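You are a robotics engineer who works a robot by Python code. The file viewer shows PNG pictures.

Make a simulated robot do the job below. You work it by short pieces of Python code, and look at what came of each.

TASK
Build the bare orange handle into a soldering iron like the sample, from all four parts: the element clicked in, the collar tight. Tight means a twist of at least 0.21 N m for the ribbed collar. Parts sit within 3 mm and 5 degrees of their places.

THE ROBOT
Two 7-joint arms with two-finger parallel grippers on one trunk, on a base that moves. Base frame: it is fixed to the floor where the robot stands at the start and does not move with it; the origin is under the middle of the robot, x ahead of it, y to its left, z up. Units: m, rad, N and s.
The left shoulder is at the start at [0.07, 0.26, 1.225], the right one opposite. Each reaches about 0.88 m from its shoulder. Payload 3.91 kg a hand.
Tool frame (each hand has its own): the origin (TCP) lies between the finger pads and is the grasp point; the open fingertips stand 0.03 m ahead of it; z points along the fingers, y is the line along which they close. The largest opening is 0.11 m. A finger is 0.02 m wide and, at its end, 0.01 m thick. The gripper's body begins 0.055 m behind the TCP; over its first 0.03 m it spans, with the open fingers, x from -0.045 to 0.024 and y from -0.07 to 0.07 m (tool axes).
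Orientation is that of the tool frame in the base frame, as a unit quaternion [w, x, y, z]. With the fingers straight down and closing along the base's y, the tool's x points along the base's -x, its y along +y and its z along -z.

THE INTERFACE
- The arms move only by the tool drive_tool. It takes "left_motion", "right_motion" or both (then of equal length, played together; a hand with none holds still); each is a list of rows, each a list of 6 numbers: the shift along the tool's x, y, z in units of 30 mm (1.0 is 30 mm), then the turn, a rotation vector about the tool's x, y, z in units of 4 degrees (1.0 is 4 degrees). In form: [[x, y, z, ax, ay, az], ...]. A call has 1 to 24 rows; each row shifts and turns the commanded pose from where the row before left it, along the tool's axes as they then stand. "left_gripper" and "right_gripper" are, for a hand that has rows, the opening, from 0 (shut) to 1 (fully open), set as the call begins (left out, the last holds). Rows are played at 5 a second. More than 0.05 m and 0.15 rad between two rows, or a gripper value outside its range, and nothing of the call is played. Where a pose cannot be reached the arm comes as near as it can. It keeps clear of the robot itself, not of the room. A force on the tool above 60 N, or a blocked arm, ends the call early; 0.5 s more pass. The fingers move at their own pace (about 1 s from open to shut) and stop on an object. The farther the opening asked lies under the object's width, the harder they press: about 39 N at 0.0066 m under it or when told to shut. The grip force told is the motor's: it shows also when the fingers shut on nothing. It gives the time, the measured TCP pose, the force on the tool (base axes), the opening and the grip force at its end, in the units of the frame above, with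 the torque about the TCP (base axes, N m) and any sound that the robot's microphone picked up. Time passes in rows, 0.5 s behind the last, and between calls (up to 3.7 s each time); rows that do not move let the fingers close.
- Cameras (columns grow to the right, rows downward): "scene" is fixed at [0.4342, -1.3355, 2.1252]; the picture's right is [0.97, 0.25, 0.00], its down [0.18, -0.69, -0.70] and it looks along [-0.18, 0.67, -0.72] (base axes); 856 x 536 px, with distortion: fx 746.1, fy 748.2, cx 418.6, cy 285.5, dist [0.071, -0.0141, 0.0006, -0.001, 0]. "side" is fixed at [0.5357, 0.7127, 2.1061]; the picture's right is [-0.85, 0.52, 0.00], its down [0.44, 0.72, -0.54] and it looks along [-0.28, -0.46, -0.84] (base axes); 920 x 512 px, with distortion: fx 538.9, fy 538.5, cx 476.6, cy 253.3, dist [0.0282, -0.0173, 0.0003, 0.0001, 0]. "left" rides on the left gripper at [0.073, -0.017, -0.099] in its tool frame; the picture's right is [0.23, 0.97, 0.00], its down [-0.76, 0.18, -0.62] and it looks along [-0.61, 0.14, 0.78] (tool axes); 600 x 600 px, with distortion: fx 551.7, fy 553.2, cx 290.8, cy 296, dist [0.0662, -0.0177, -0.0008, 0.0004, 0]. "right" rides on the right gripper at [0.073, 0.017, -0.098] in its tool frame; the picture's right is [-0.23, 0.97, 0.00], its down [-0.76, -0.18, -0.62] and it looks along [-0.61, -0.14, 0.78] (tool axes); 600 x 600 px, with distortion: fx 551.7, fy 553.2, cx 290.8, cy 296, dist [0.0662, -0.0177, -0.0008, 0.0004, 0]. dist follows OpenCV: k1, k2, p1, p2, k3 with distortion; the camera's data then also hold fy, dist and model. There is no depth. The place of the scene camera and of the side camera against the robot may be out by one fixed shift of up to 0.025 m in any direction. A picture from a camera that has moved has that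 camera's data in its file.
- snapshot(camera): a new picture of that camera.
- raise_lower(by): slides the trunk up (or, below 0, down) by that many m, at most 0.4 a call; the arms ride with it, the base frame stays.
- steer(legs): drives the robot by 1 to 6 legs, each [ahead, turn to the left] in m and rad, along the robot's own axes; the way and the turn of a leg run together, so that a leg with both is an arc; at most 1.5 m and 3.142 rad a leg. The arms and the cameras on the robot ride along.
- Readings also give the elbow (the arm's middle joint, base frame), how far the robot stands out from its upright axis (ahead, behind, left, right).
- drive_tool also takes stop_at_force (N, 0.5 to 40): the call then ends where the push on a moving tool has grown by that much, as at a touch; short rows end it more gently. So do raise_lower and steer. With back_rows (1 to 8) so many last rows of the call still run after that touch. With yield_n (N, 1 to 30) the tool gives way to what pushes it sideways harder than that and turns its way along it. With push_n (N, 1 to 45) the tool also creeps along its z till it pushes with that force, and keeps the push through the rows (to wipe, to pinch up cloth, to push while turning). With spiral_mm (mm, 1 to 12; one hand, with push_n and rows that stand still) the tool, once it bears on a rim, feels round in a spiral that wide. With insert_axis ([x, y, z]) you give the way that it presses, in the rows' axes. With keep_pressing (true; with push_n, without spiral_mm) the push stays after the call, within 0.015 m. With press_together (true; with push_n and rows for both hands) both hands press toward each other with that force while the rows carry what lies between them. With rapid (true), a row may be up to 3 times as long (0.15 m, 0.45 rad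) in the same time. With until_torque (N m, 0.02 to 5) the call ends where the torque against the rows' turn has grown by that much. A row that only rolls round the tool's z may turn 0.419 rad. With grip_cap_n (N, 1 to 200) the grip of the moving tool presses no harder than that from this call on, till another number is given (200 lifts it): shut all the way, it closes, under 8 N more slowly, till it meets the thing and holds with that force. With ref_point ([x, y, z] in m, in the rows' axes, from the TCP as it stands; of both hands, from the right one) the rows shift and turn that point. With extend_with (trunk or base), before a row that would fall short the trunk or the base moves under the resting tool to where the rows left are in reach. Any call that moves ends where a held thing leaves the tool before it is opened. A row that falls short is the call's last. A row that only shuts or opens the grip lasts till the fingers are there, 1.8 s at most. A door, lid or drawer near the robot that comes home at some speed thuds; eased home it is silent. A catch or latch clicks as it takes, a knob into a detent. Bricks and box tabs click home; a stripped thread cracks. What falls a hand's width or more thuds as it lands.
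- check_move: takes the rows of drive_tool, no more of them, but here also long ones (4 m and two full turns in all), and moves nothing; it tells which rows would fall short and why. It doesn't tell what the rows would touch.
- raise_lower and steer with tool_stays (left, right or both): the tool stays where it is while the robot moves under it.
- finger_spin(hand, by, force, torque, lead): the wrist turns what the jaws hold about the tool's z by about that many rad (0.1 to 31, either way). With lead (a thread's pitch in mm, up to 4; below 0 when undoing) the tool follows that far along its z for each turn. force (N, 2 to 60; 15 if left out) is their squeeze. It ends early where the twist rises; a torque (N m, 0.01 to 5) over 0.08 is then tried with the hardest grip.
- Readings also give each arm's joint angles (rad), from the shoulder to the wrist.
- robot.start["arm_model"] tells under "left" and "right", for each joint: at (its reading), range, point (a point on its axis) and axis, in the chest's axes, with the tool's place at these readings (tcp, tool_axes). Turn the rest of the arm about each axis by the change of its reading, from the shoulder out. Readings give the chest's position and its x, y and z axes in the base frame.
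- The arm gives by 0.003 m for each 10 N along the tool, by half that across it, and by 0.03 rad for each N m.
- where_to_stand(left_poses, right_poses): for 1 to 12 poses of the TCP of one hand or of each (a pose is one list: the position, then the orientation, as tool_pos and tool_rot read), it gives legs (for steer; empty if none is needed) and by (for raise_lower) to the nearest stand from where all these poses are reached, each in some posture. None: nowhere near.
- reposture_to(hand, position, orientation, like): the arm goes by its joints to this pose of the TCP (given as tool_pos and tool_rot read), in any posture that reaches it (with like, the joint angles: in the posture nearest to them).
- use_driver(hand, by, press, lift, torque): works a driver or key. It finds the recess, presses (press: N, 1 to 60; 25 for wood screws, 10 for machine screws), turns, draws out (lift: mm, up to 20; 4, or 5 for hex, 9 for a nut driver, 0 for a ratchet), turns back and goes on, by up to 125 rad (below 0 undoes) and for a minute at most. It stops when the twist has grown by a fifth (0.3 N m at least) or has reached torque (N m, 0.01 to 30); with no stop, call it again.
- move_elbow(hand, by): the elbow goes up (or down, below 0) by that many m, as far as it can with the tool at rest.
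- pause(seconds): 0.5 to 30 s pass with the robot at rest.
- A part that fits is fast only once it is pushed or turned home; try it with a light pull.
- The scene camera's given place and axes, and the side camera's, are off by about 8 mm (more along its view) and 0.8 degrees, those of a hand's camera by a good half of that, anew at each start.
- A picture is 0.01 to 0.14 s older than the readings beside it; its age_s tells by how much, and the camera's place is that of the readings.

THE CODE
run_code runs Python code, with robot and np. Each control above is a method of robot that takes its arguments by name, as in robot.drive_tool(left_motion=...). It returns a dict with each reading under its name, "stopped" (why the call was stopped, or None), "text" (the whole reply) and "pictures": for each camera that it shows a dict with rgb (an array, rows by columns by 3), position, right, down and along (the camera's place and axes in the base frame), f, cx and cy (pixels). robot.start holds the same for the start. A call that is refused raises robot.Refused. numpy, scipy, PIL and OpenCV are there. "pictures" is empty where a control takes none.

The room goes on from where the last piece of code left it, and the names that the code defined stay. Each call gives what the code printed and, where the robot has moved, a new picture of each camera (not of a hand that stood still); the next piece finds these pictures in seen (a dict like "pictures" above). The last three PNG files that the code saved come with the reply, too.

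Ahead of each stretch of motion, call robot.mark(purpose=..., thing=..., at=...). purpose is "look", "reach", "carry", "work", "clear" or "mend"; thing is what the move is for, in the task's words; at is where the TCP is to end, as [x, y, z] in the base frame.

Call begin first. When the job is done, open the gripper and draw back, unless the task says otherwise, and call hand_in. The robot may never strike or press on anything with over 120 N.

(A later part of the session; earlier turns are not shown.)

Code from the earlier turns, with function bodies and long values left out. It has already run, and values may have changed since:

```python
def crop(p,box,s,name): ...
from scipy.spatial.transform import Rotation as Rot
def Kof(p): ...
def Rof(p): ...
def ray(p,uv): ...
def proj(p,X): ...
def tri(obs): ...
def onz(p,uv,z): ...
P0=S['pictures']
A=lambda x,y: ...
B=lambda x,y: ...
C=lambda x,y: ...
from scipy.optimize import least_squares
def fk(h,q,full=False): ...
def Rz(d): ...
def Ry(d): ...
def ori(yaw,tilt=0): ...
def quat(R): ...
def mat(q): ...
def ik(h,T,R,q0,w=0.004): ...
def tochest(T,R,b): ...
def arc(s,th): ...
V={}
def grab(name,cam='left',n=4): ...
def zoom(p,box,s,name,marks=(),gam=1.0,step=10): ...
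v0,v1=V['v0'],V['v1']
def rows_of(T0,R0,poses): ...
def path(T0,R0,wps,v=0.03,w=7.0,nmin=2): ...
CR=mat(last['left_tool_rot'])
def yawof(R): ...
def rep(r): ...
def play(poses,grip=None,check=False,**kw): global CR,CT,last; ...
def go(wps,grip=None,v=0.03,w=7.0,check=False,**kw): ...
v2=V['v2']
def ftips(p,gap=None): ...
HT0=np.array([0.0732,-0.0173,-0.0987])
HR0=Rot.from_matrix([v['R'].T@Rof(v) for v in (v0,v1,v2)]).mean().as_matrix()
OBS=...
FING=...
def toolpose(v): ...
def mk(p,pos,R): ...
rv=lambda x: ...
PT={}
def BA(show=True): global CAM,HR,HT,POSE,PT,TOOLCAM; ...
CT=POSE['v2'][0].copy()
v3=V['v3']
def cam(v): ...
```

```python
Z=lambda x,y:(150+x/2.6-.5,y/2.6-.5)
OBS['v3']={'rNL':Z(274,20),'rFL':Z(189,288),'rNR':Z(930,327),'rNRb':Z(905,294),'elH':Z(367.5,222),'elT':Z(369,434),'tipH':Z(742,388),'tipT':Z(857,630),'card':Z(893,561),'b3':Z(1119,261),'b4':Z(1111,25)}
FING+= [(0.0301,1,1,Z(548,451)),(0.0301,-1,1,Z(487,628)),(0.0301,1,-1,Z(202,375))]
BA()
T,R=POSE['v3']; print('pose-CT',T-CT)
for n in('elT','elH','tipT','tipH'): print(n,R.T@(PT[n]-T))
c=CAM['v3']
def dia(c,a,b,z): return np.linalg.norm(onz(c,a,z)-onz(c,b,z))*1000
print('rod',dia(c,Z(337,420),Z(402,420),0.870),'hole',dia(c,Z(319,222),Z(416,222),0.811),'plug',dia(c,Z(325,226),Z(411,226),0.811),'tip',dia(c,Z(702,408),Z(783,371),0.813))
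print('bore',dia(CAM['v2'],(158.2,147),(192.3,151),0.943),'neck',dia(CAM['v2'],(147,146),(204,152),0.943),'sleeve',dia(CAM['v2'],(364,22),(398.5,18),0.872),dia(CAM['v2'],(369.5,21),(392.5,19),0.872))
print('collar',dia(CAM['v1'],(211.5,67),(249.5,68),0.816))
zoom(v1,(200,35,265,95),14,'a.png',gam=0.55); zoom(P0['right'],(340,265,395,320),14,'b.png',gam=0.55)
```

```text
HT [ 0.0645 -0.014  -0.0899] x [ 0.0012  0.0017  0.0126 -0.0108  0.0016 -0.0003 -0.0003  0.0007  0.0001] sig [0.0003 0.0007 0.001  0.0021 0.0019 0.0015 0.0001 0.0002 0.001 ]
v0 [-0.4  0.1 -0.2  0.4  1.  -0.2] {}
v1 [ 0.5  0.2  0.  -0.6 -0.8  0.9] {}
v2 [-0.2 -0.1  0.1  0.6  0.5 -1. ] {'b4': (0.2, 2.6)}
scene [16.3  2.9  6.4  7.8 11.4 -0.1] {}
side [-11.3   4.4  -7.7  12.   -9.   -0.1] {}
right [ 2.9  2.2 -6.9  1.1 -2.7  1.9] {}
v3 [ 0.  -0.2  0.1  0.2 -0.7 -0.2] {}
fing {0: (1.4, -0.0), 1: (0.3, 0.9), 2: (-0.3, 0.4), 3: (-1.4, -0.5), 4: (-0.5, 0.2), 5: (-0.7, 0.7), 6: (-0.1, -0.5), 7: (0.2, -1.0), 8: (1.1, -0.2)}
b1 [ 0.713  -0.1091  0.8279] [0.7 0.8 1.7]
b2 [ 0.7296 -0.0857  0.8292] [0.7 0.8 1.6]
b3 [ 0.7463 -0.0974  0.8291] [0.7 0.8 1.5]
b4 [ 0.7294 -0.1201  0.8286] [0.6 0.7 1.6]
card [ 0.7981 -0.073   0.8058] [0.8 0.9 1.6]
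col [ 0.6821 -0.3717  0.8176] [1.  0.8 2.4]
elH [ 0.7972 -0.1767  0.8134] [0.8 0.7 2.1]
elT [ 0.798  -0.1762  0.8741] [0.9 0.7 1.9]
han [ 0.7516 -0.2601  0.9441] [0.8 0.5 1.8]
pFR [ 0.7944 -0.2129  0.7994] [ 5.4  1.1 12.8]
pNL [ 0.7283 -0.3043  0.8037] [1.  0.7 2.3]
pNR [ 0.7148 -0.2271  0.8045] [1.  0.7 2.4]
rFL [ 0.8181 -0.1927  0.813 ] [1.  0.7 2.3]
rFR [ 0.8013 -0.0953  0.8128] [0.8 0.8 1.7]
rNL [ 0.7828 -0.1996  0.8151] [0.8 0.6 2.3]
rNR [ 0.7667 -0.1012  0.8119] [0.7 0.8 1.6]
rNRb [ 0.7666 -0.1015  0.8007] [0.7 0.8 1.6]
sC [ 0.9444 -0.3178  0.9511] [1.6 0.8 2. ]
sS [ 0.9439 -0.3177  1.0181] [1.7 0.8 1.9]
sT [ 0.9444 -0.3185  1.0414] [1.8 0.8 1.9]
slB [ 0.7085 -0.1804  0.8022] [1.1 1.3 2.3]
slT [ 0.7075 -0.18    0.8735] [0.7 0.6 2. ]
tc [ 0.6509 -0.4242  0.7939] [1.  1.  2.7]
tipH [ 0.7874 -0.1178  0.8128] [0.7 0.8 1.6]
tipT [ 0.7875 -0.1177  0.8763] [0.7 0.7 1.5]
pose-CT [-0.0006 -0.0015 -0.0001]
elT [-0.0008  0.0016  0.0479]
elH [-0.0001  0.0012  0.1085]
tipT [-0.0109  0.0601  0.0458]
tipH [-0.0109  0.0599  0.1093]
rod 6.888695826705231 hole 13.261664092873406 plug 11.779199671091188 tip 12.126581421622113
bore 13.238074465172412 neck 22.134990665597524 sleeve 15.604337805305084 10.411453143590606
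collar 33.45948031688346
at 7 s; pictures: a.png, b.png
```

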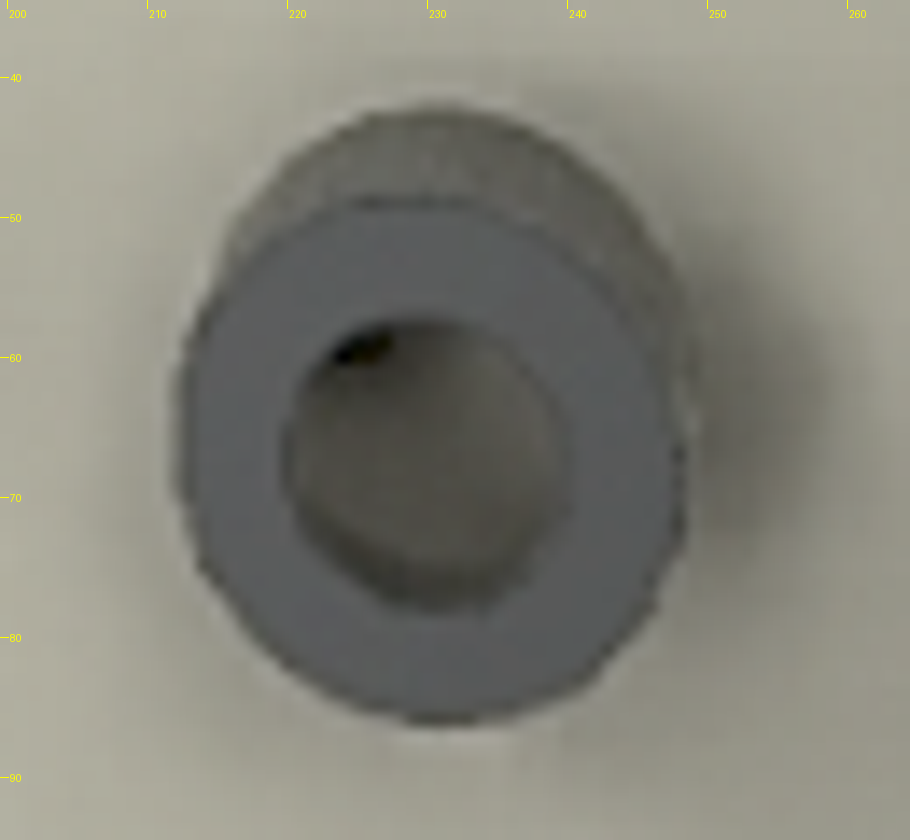

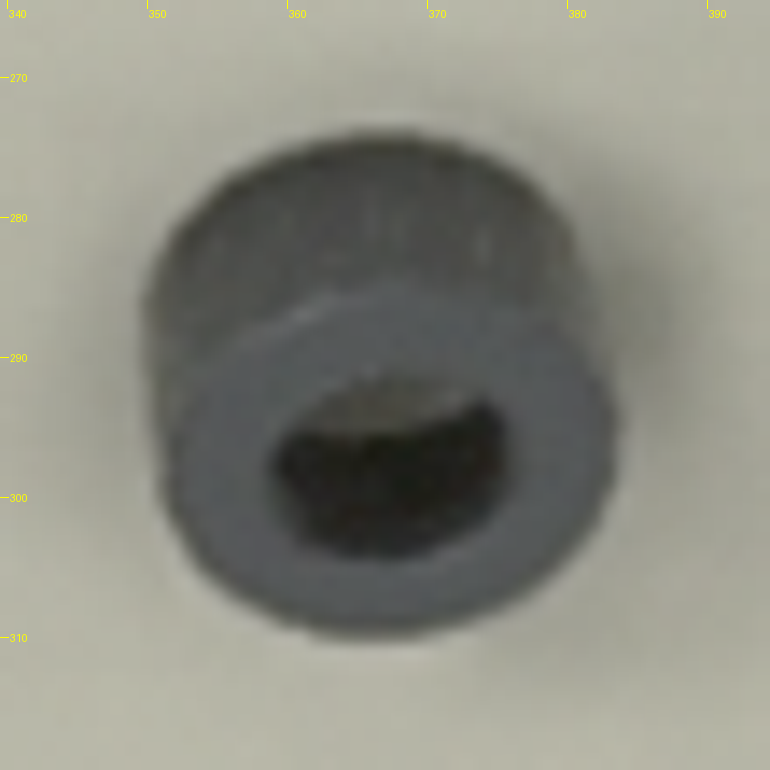

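```python
OBS['v2'].pop('b4'); OBS['v1']['col']=(230,67.5); OBS['right']['col']=(367.3,297.4)
t=CT+CR@np.array([-0.0005,0.0012,0]); t[2]=0.868
go([(t,ori(20))],v=0.018)
play([(CT,CR)],grip=0.0)
grab('v4'); v4=V['v4']; print(toolpose(v4)[0]-CT)
zoom(v4,(200,60,400,300),4.5,'a.png',[proj(cam(v4),X) for X in PT.values()],step=20)
```

```text
t 8.6 stopped None T [ 0.798  -0.175   0.8694] dT [-0.6  0.2  1.4] dR [-0.04  0.23 -0.08] yaw 19.9 z [-0.0039 -0.0007 -1.    ]
  F [0.1, 0.1, -0.5] M [0.02, 0.01, 0.0] gap 0.0301 grip 0.0 q [1.738, 0.529, -2.227, 1.731, -0.986, 0.061, -2.545] elbow [0.8051, 0.0239, 1.2634] chest [0.22, -0.0737, 1.2244]
  >> left joints allow a turn about the tool's z of: [0.524, -5.585]
t 9.3 stopped None T [ 0.798  -0.175   0.8692] dT [-0.6  0.2  1.2] dR [-0.04  0.23 -0.08] yaw 19.9 z [-0.0039 -0.0007 -1.    ]
  F [0.3, 0.1, 0.7] M [-0.03, 0.01, 0.0] gap 0.0059 grip 39.2 q [1.738, 0.531, -2.227, 1.731, -0.986, 0.059, -2.546] elbow [0.8051, 0.0239, 1.2634] chest [0.22, -0.0738, 1.2244]
  >> left_mean force: [0.07, 0.06, 0.3]
  >> right_mean force: [-0.02, 0.48, -0.16]
  >> left joints allow a turn about the tool's z of: [0.524, -5.585]
[-0.0009 -0.001   0.0011]
at 9 s; pictures: scene, left, side, a.png
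```

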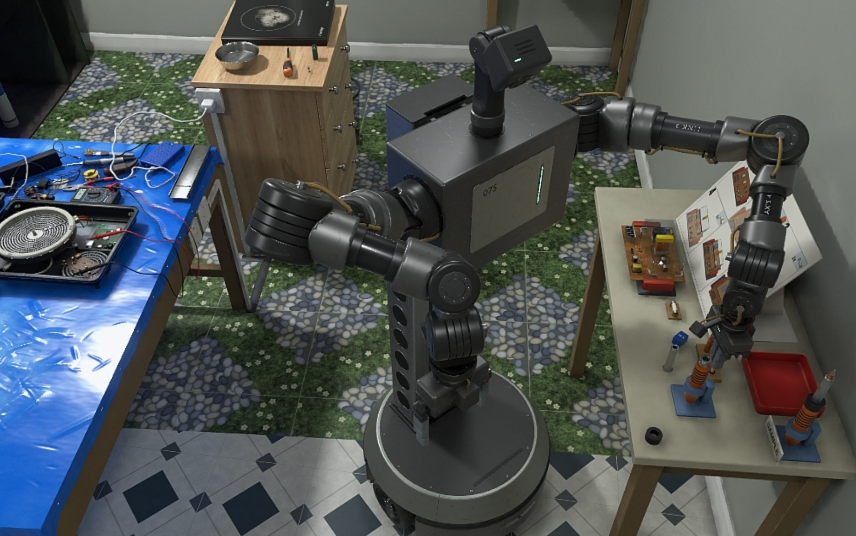

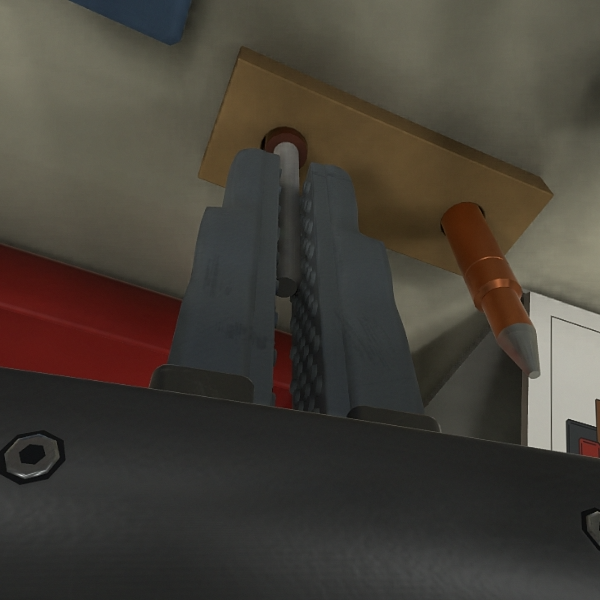

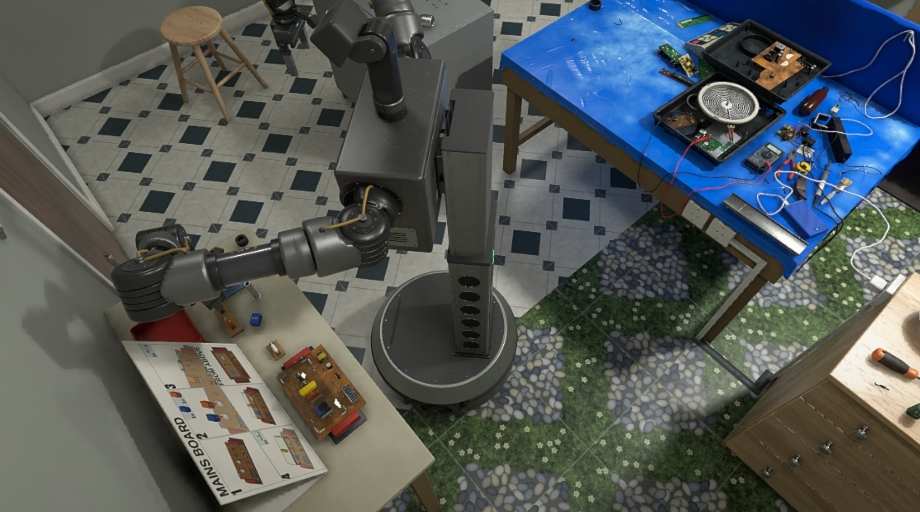

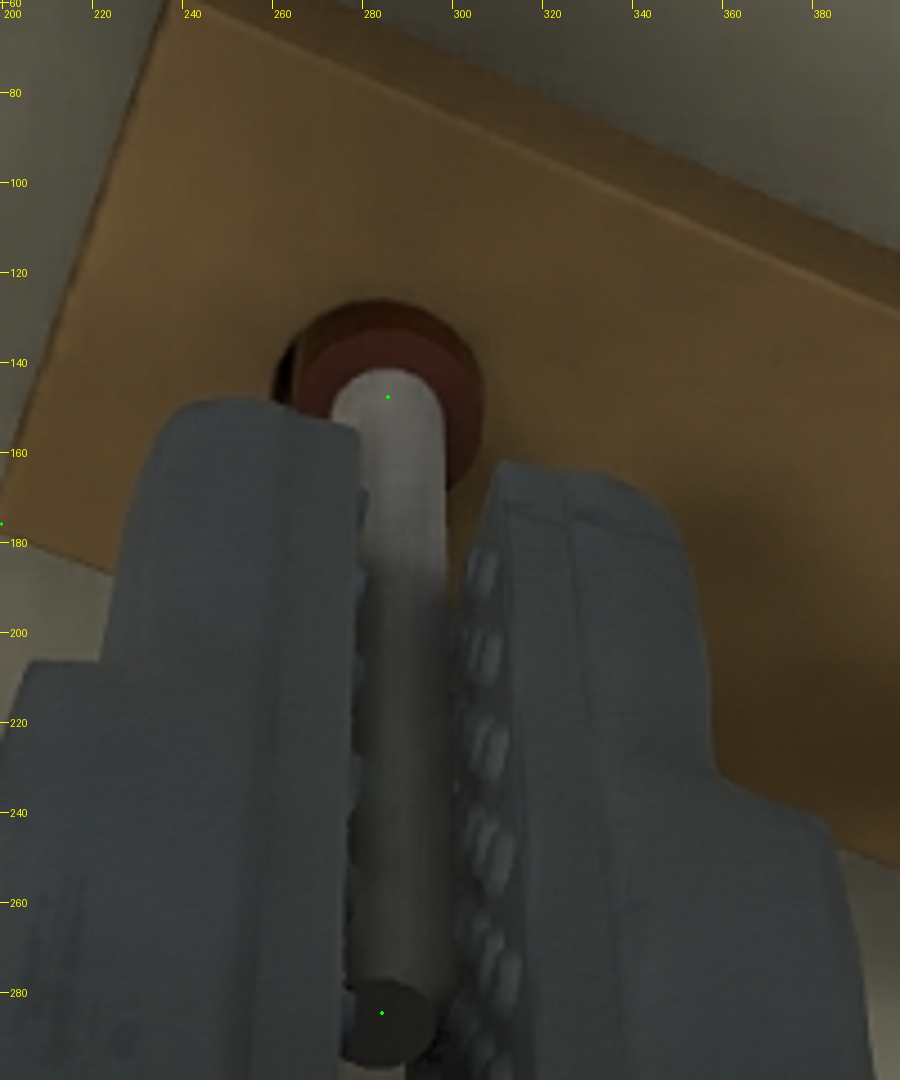

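```python
robot.mark(purpose='carry',thing='element',at=[0.752,-0.26,1.0])
R20=ori(20)
go([([CT[0],CT[1],0.915],R20),([0.791,-0.189,1.005],R20),([0.767,-0.233,1.037],R20),([0.7523,-0.2592,1.024],R20)],v=0.02)
grab('v5'); v5=V['v5']; print(toolpose(v5)[0]-CT)
zoom(v5,(220,40,360,200),7,'a.png',[proj(cam(v5),PT['han'])],gam=0.7)
zoom(v4,(150,20,580,400),2.7,'b.png',step=20,gam=0.7)
zoom(v5,(150,0,600,260),2.6,'c.png',[proj(cam(v5),X) for X in PT.values()],step=20)
```

```text
t 12.7 stopped None T [ 0.7504 -0.2614  1.0235] dT [-1.9 -2.2 -0.5] dR [ 0.09  0.13 -0.08] yaw 19.9 z [-0.0023  0.0016 -1.    ]
  F [0.0, 0.6, 0.0] M [-0.03, 0.0, -0.01] gap 0.0058 grip 38.7 q [1.997, 0.347, -2.063, 1.74, -1.171, 0.342, -2.353] elbow [0.7645, -0.031, 1.3609] chest [0.2201, -0.0738, 1.2241]
  >> left joints allow a turn about the tool's z of: [0.698, -5.411]
[-0.0019 -0.0027 -0.0007]
at 13 s; pictures: scene, left, side, a.png, b.png, c.png
```

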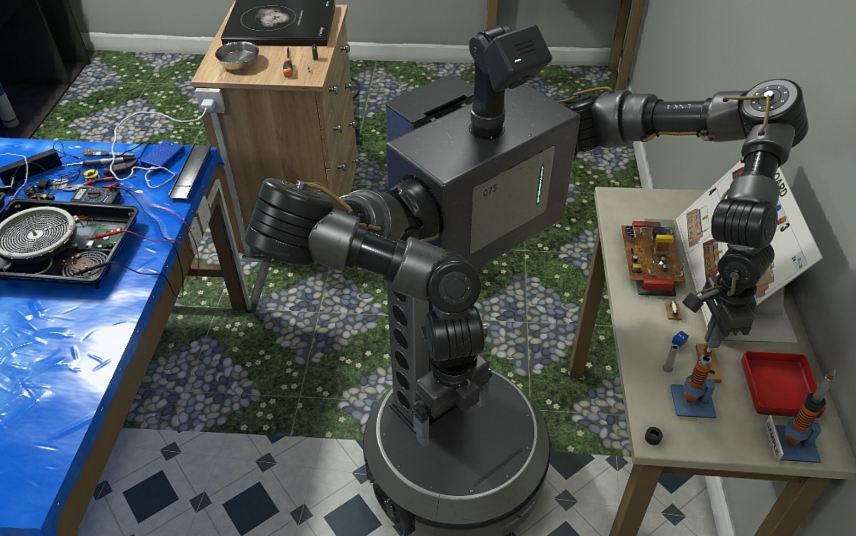

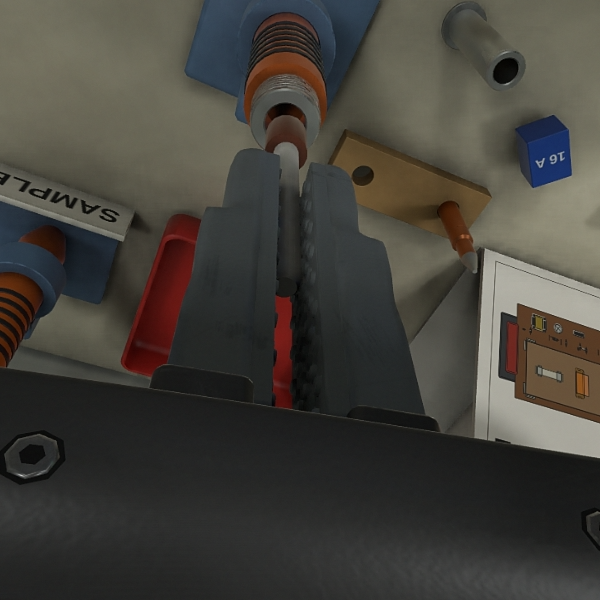

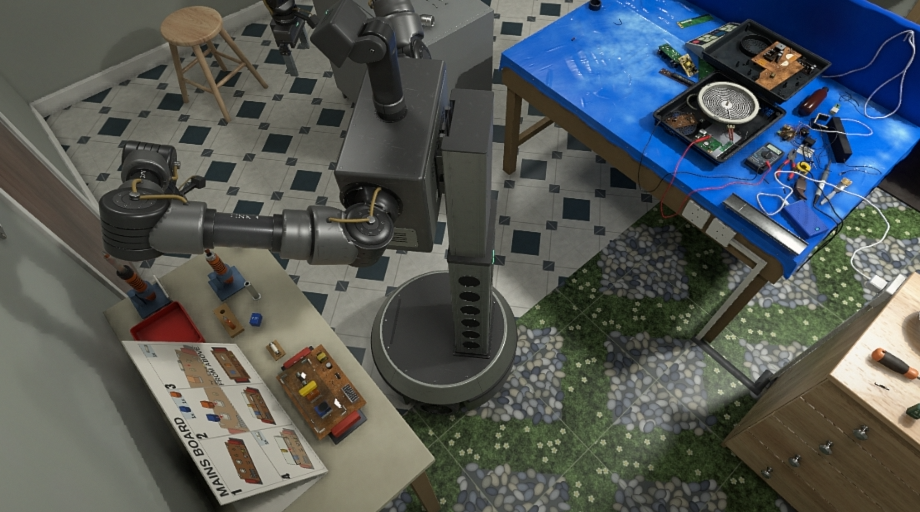

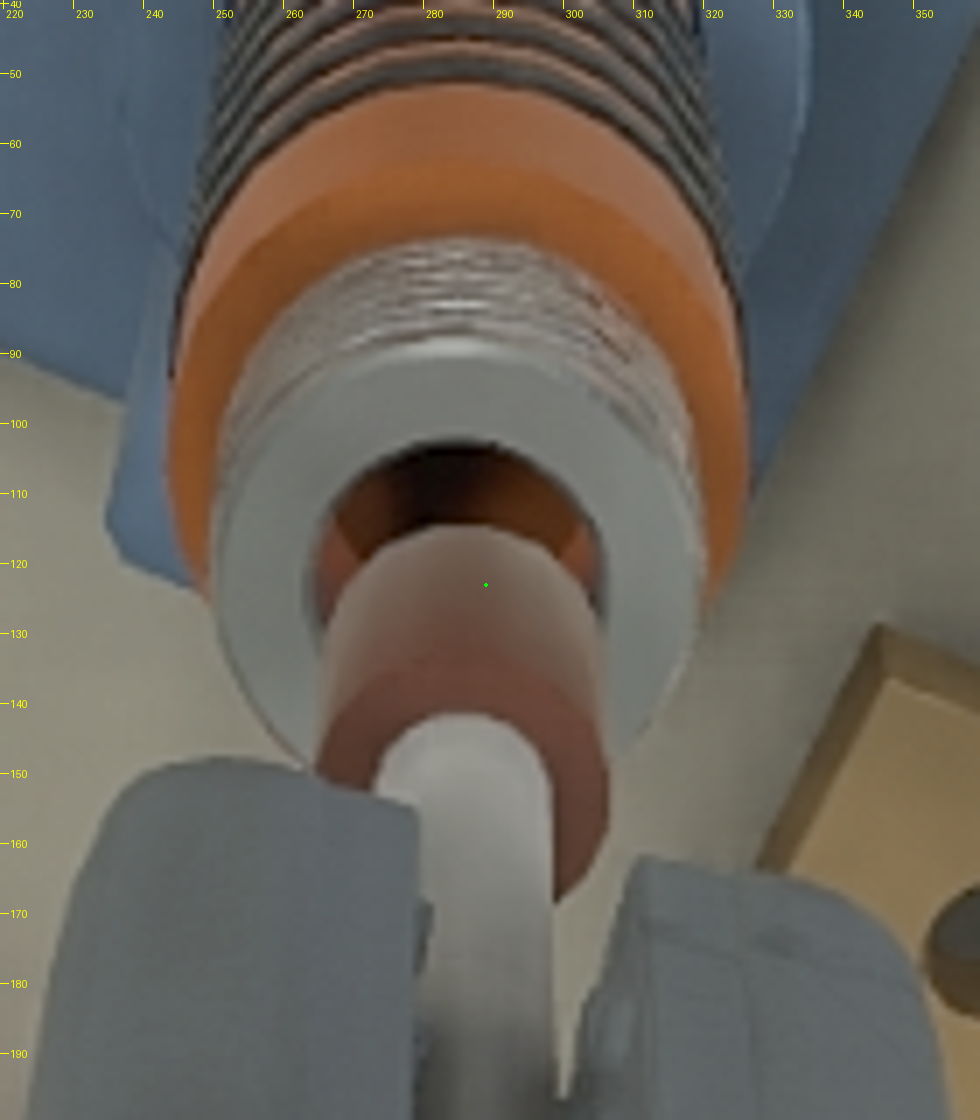

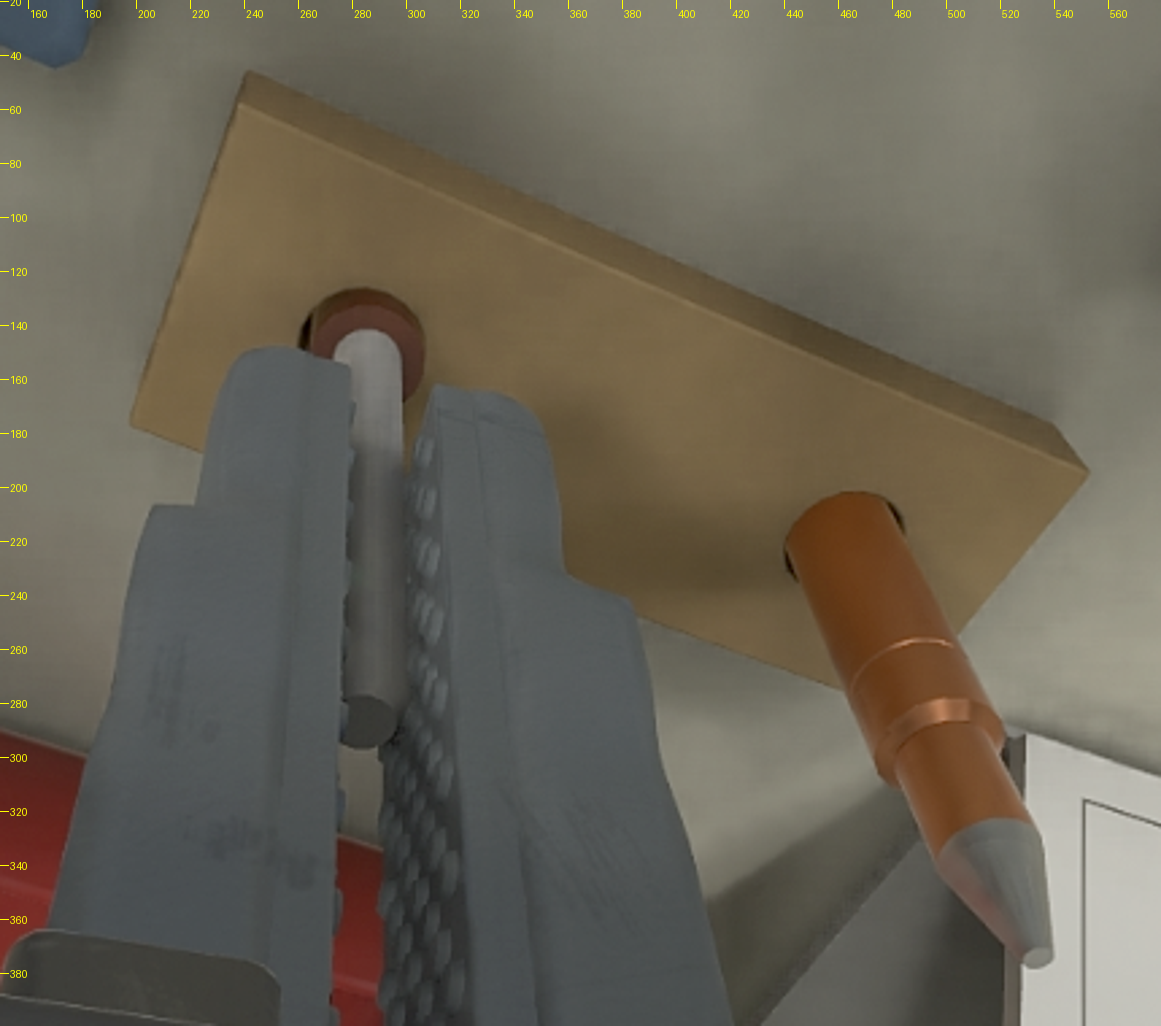

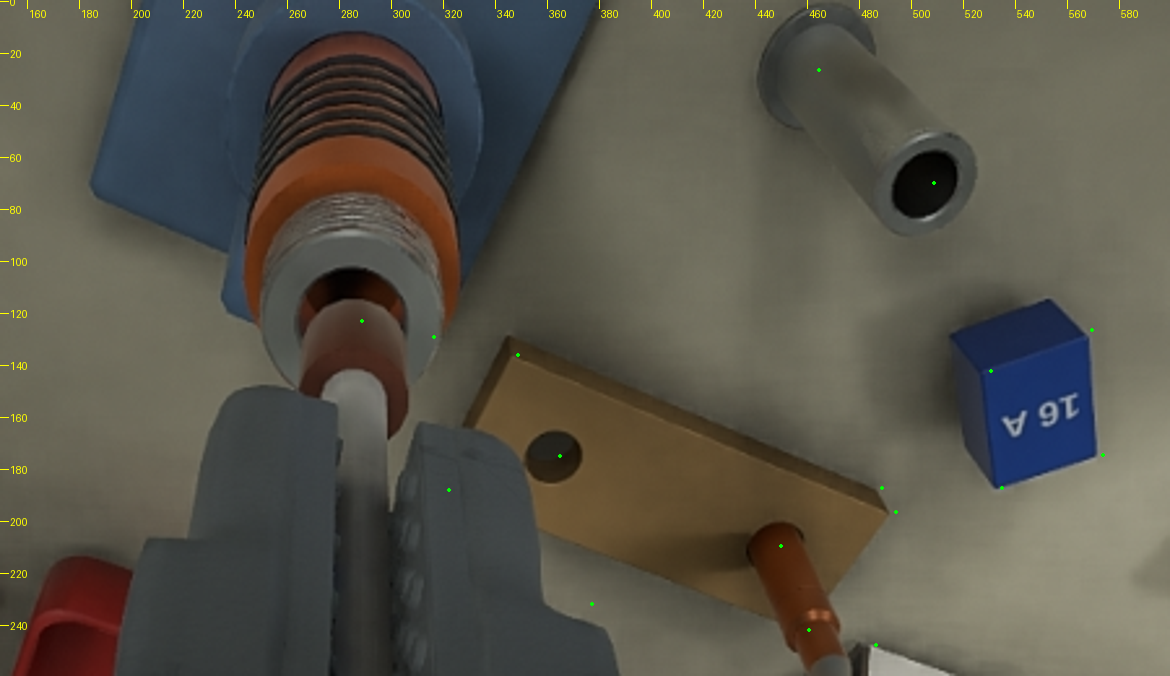

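```python
Z4=lambda x,y:(150+x/2.7-.5,20+y/2.7-.5)
OBS['v4']={'rNL':Z4(238,103),'rFL':Z4(130,425),'rNR':Z4(1090,472),'rNRb':Z4(1053,423),'tipT':Z4(1037,958),'tipH':Z4(845,539),'card':Z4(1026,734),'elH':(283.6,147.6)}
OBS['v5']={'han':(284.7,122.3),'rNL':Z(512,355),'rNR':Z(889,513),'rNRb':Z(876,489),'elH':Z(553.5,457),'slT':Z(925,184.5),'slB':Z(816,66),'b1':Z(1088,334),'b2':Z(1097,457),'b3':Z(996,489),'b4':Z(985,372),'card':Z(870,646),'tipH':Z(775,546)}
FING+=[(0.0059,1,1,(310,162)),(0.0059,1,-1,(279.8,154.5))]
BA()
T,R=POSE['v5']; print('pose-CT',T-CT,'bore in tool',R.T@(PT['han']-T))
zb=POSE['v4'][0][2]-PT['rNRb'][2]; print('zb',zb)
def centre_from_near(uv,z,r):
    e=onz(TOOLCAM,uv,z); d=e-HT; d[2]=0; return e+r*d/np.linalg.norm(d)
print('plug bottom',centre_from_near((285.3,114.4),zb,0.006),'plug top',centre_from_near((285.6,132.5),zb-0.012,0.006),'rod top',onz(TOOLCAM,(284.3,286.8),POSE['v4'][0][2]-PT['elT'][2]))
```

```text
HT [ 0.0645 -0.014  -0.0898] x [ 0.0012  0.0017  0.0127 -0.0108  0.0018 -0.0004 -0.0003  0.0007  0.0001] sig [0.0002 0.0007 0.0009 0.0017 0.0016 0.0015 0.0001 0.0001 0.001 ]
v0 [-0.3  0.1 -0.2  0.6  1.1  0. ] {}
v1 [ 0.5 -0.   0.1 -0.7 -0.9  0.5] {}
v2 [-0.1 -0.3  0.2  0.5  0.2 -1.6] {}
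scene [14.8  4.8  1.   8.7 11.7  0. ] {}
side [-12.1   4.2 -12.2  13.   -7.4  -0.2] {}
right [ 2.3  2.  -7.4  1.1 -2.2  1.5] {}
v3 [ 0.5 -0.3 -0.3  0.  -0.7 -0.5] {}
v4 [-0.3 -0.   0.3  0.1 -0.2 -0.3] {}
v5 [-0.2  0.6 -0.1 -0.1  0.4  1.3] {}
fing {0: (1.3, 0.0), 1: (0.3, 0.9), 2: (-0.4, 0.4), 3: (-1.5, -0.4), 4: (-0.5, 0.1), 5: (-0.9, 0.6), 6: (-0.2, -0.5), 7: (0.1, -1.1), 8: (1.0, -0.3), 9: (0.4, -0.3), 10: (0.3, 0.5)}
b1 [ 0.7133 -0.1089  0.8278] [0.5 0.6 1.4]
b2 [ 0.73   -0.0855  0.8285] [0.5 0.6 1.4]
b3 [ 0.7468 -0.0972  0.8282] [0.5 0.6 1.3]
b4 [ 0.73   -0.1201  0.8282] [0.5 0.6 1.4]
card [ 0.7987 -0.0728  0.8049] [0.6 0.7 1.4]
col [ 0.6821 -0.3724  0.816 ] [0.8 0.7 2.2]
elH [ 0.798  -0.1766  0.8117] [0.6 0.5 1.7]
elT [ 0.7988 -0.1761  0.873 ] [0.7 0.5 1.7]
han [ 0.7522 -0.2605  0.9429] [0.6 0.3 1.5]
pFR [ 0.7946 -0.2131  0.7993] [ 5.3  1.  12.7]
pNL [ 0.7288 -0.3046  0.8023] [0.8 0.6 2. ]
pNR [ 0.7153 -0.2272  0.8032] [0.8 0.6 2.2]
rFL [ 0.8188 -0.1929  0.8124] [0.9 0.5 1.9]
rFR [ 0.8019 -0.0951  0.8118] [0.7 0.7 1.5]
rNL [ 0.7837 -0.1995  0.8134] [0.6 0.5 1.7]
rNR [ 0.7673 -0.101   0.811 ] [0.5 0.6 1.4]
rNRb [ 0.7672 -0.1013  0.7998] [0.5 0.6 1.4]
sC [ 0.9457 -0.3183  0.95  ] [1.4 0.7 1.8]
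sS [ 0.9452 -0.3182  1.0172] [1.5 0.7 1.7]
sT [ 0.9458 -0.3189  1.0406] [1.6 0.7 1.7]
slB [ 0.708  -0.1805  0.8011] [0.5 0.8 2. ]
slT [ 0.7079 -0.1799  0.8722] [0.4 0.5 1.4]
tc [ 0.6513 -0.4249  0.7923] [0.9 0.9 2.4]
tipH [ 0.788  -0.1176  0.8115] [0.5 0.6 1.4]
tipT [ 0.7882 -0.1176  0.8755] [0.5 0.6 1.3]
pose-CT [-0.0022 -0.0021 -0.0008] bore in tool [-0.0023 -0.0002  0.0803]
zb 0.06958870420553531
plug bottom [-0.0016 -0.0002  0.0696] plug top [-0.002   0.0001  0.0576] rod top [-0.0019  0.0003 -0.0036]
at 13 s; pictures: none, as the robot has not moved
```

```python
def line(t,step,R=None,first=None):
    R=CR if R is None else R; t=np.array(t,float); out=[]; a=CT
    if first is not None: a=np.array(first,float); out.append((a,R))
    n=max(1,int(np.ceil(np.linalg.norm(t-a)/step-1e-6)))
    return out+[(a+(t-a)*(i+1)/n,R) for i in range(n)]
a=CT+CR@np.array([-0.0005,-0.0001,0.003])
r=play(line(a-[0,0,0.033],0.0022,first=a),stop_at_force=4)
grab('v6'); zoom(V['v6'],(220,60,360,240),6,'a.png',gam=0.7)
```

```text
t 15.7 stopped stopped in row 13 (left hand): the force on the tool changed by as much as was asked; the commanded pose now lies on the row's line, as far along as the tool got T [ 0.7513 -0.2609  0.9987] dT [-1.5 -1.8 10.7] dR [-0.04  0.23 -0.08] yaw 19.9 z [-0.0039 -0.0007 -1.    ]
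  F [0.5, 0.3, -3.2] M [-0.05, -0.04, -0.02] gap 0.0058 grip 38.9 q [1.95, 0.347, -2.075, 1.735, -1.148, 0.295, -2.358] elbow [0.7709, -0.0351, 1.3473] chest [0.22, -0.0737, 1.224]
  >> left joints allow a turn about the tool's z of: [0.698, -5.411]
  >> heard: snap
  >> stopped in row 13 (left hand): the force on the tool changed by as much as was asked; the commanded pose now lies on the row's line, as far along as the tool got
at 16 s; pictures: scene, left, side, a.png
```

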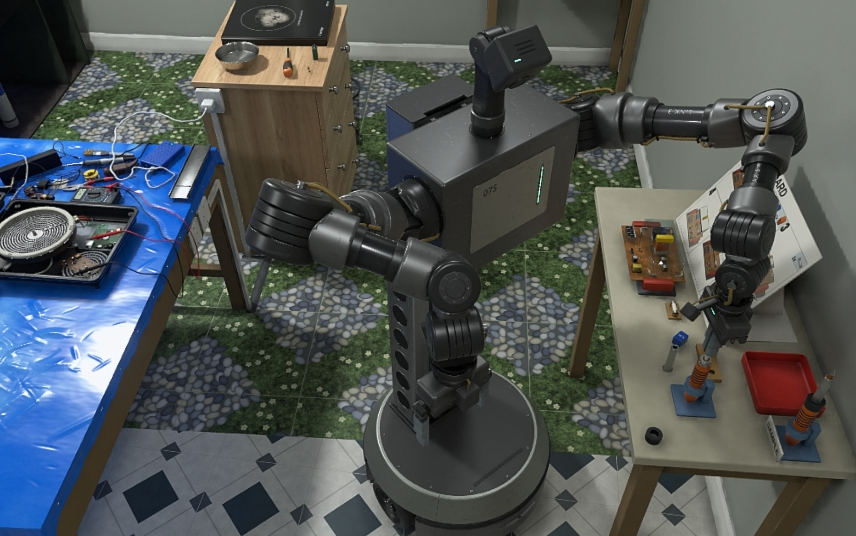

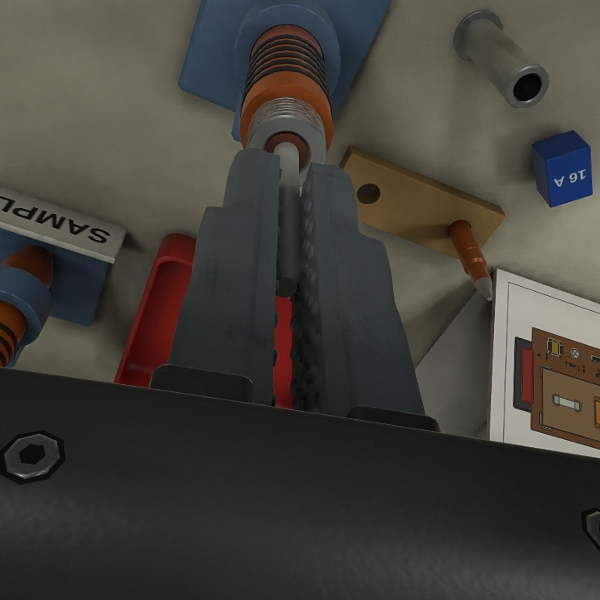

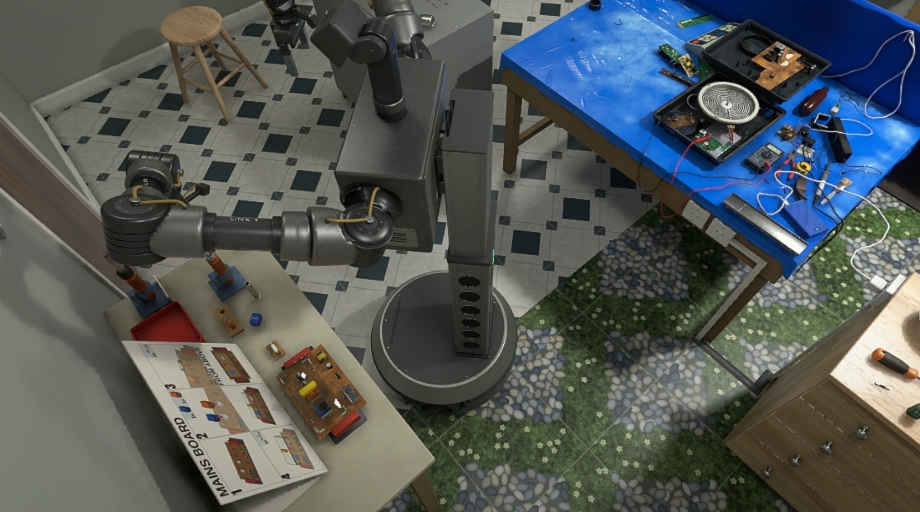

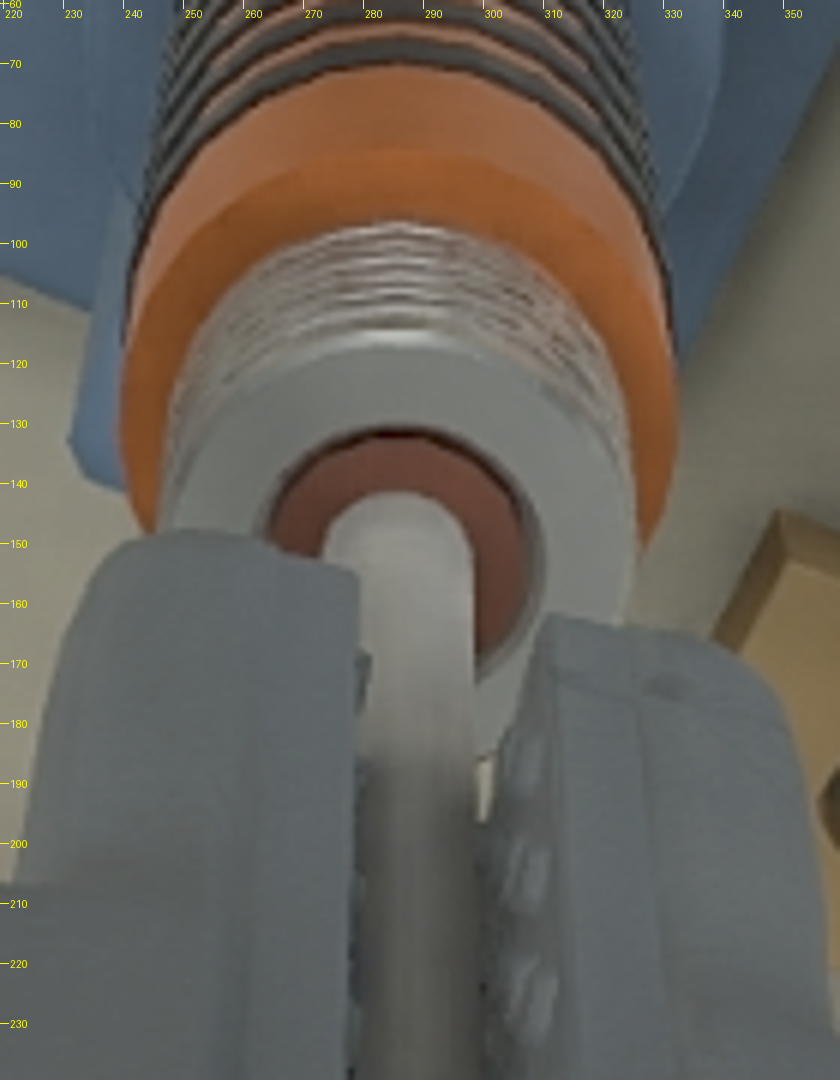

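```python
CT[2]=0.9993
robot.mark(purpose='work',thing='element',at=[0.7513,-0.2609,0.9995])
t=CT+[0,0,0.0009]
r=play([(t,CR)]*4)
```

```text
t 16.6 stopped None T [ 0.7514 -0.2609  0.9987] dT [-1.4 -1.8 -1.5] dR [-0.04  0.23 -0.08] yaw 19.9 z [-0.0039 -0.0007 -1.    ]
  F [-1.2, 0.5, -3.0] M [-0.01, 0.02, 0.01] gap 0.0058 grip 39.4 q [1.95, 0.347, -2.075, 1.733, -1.148, 0.297, -2.358] elbow [0.7709, -0.0351, 1.3473] chest [0.22, -0.0737, 1.2241]
  >> left_mean force: [-1.67, 0.67, -2.68]
  >> right_mean force: [0.0, -0.05, -0.06]
  >> left joints allow a turn about the tool's z of: [0.698, -5.411]
at 17 s; pictures: scene, side
```

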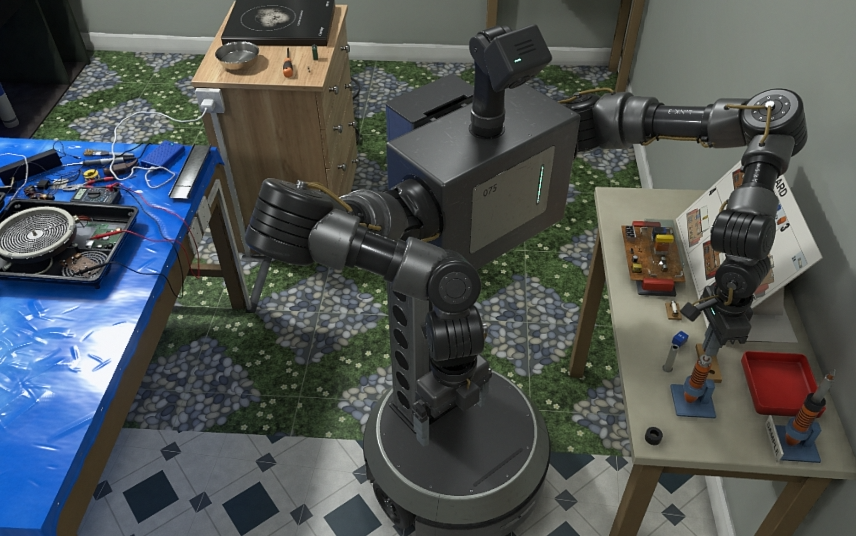

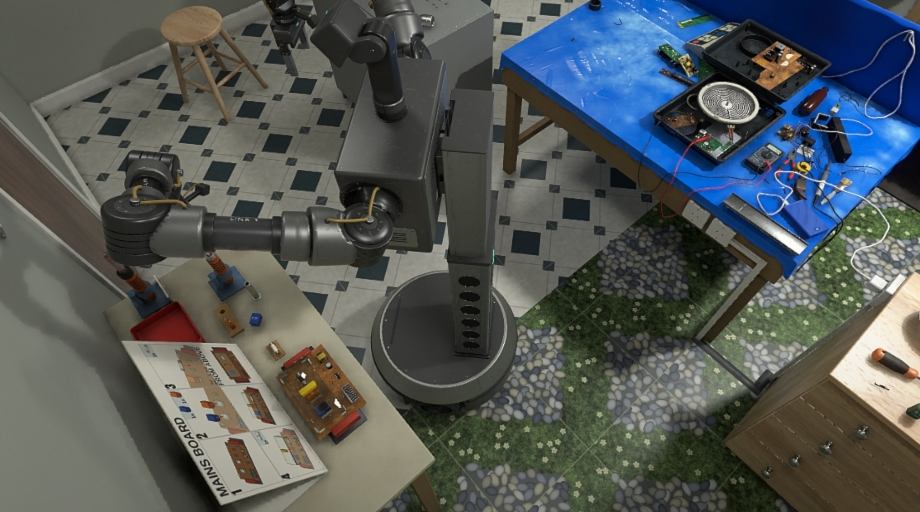

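```python
robot.mark(purpose='clear',thing='element',at=[0.7513,-0.2609,1.045])
play([(CT,CR)],grip=0.03)
grab('v7')
robot.mark(purpose='reach',thing='tip',at=[0.788,-0.1176,0.857])
go([([CT[0],CT[1],1.032],R20),([0.762,-0.245,1.05],R20),([0.784,-0.16,1.02],R20),([0.7888,-0.117,0.925],R20)],v=0.022)
grab('v8'); v8=V['v8']; print(toolpose(v8)[0]-CT)
zoom(v8,(60,0,440,240),3,'a.png',[proj(cam(v8),X) for X in PT.values()],step=20,gam=0.8)
zoom(V['v7'],(220,80,360,320),4.5,'b.png',gam=0.7)
```

```text
t 17.4 stopped None T [ 0.7515 -0.2614  0.9994] dT [-1.3 -2.3 -0.8] dR [-0.04  0.23 -0.08] yaw 19.9 z [-0.0039 -0.0007 -1.    ]
  F [0.5, 0.6, -0.7] M [-0.02, 0.02, 0.01] gap 0.0299 grip 0.0 q [1.951, 0.347, -2.075, 1.733, -1.15, 0.298, -2.36] elbow [0.7714, -0.0346, 1.3451] chest [0.2199, -0.0738, 1.2242]
  >> left_mean force: [-0.05, -0.03, -1.45]
  >> right_mean force: [-0.11, -0.21, 0.13]
  >> left joints allow a turn about the tool's z of: [0.698, -5.411]
t 20.8 stopped None T [ 0.7897 -0.1197  0.9257] dT [ 0.9 -2.7  0.7] dR [ 0.07  0.25 -0.08] yaw 19.9 z [-0.0043  0.0013 -1.    ]
  F [-0.1, -0.6, 0.0] M [0.01, 0.0, 0.02] gap 0.0299 grip 0.0 q [1.873, 0.7, -2.197, 1.957, -1.091, 0.063, -2.52] elbow [0.8066, 0.0897, 1.2973] chest [0.22, -0.0737, 1.2239]
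  >> left joints allow a turn about the tool's z of: [0.524, -5.585]
[-0.0002 -0.0021 -0.0001]
at 21 s; pictures: scene, left, side, a.png, b.png
```

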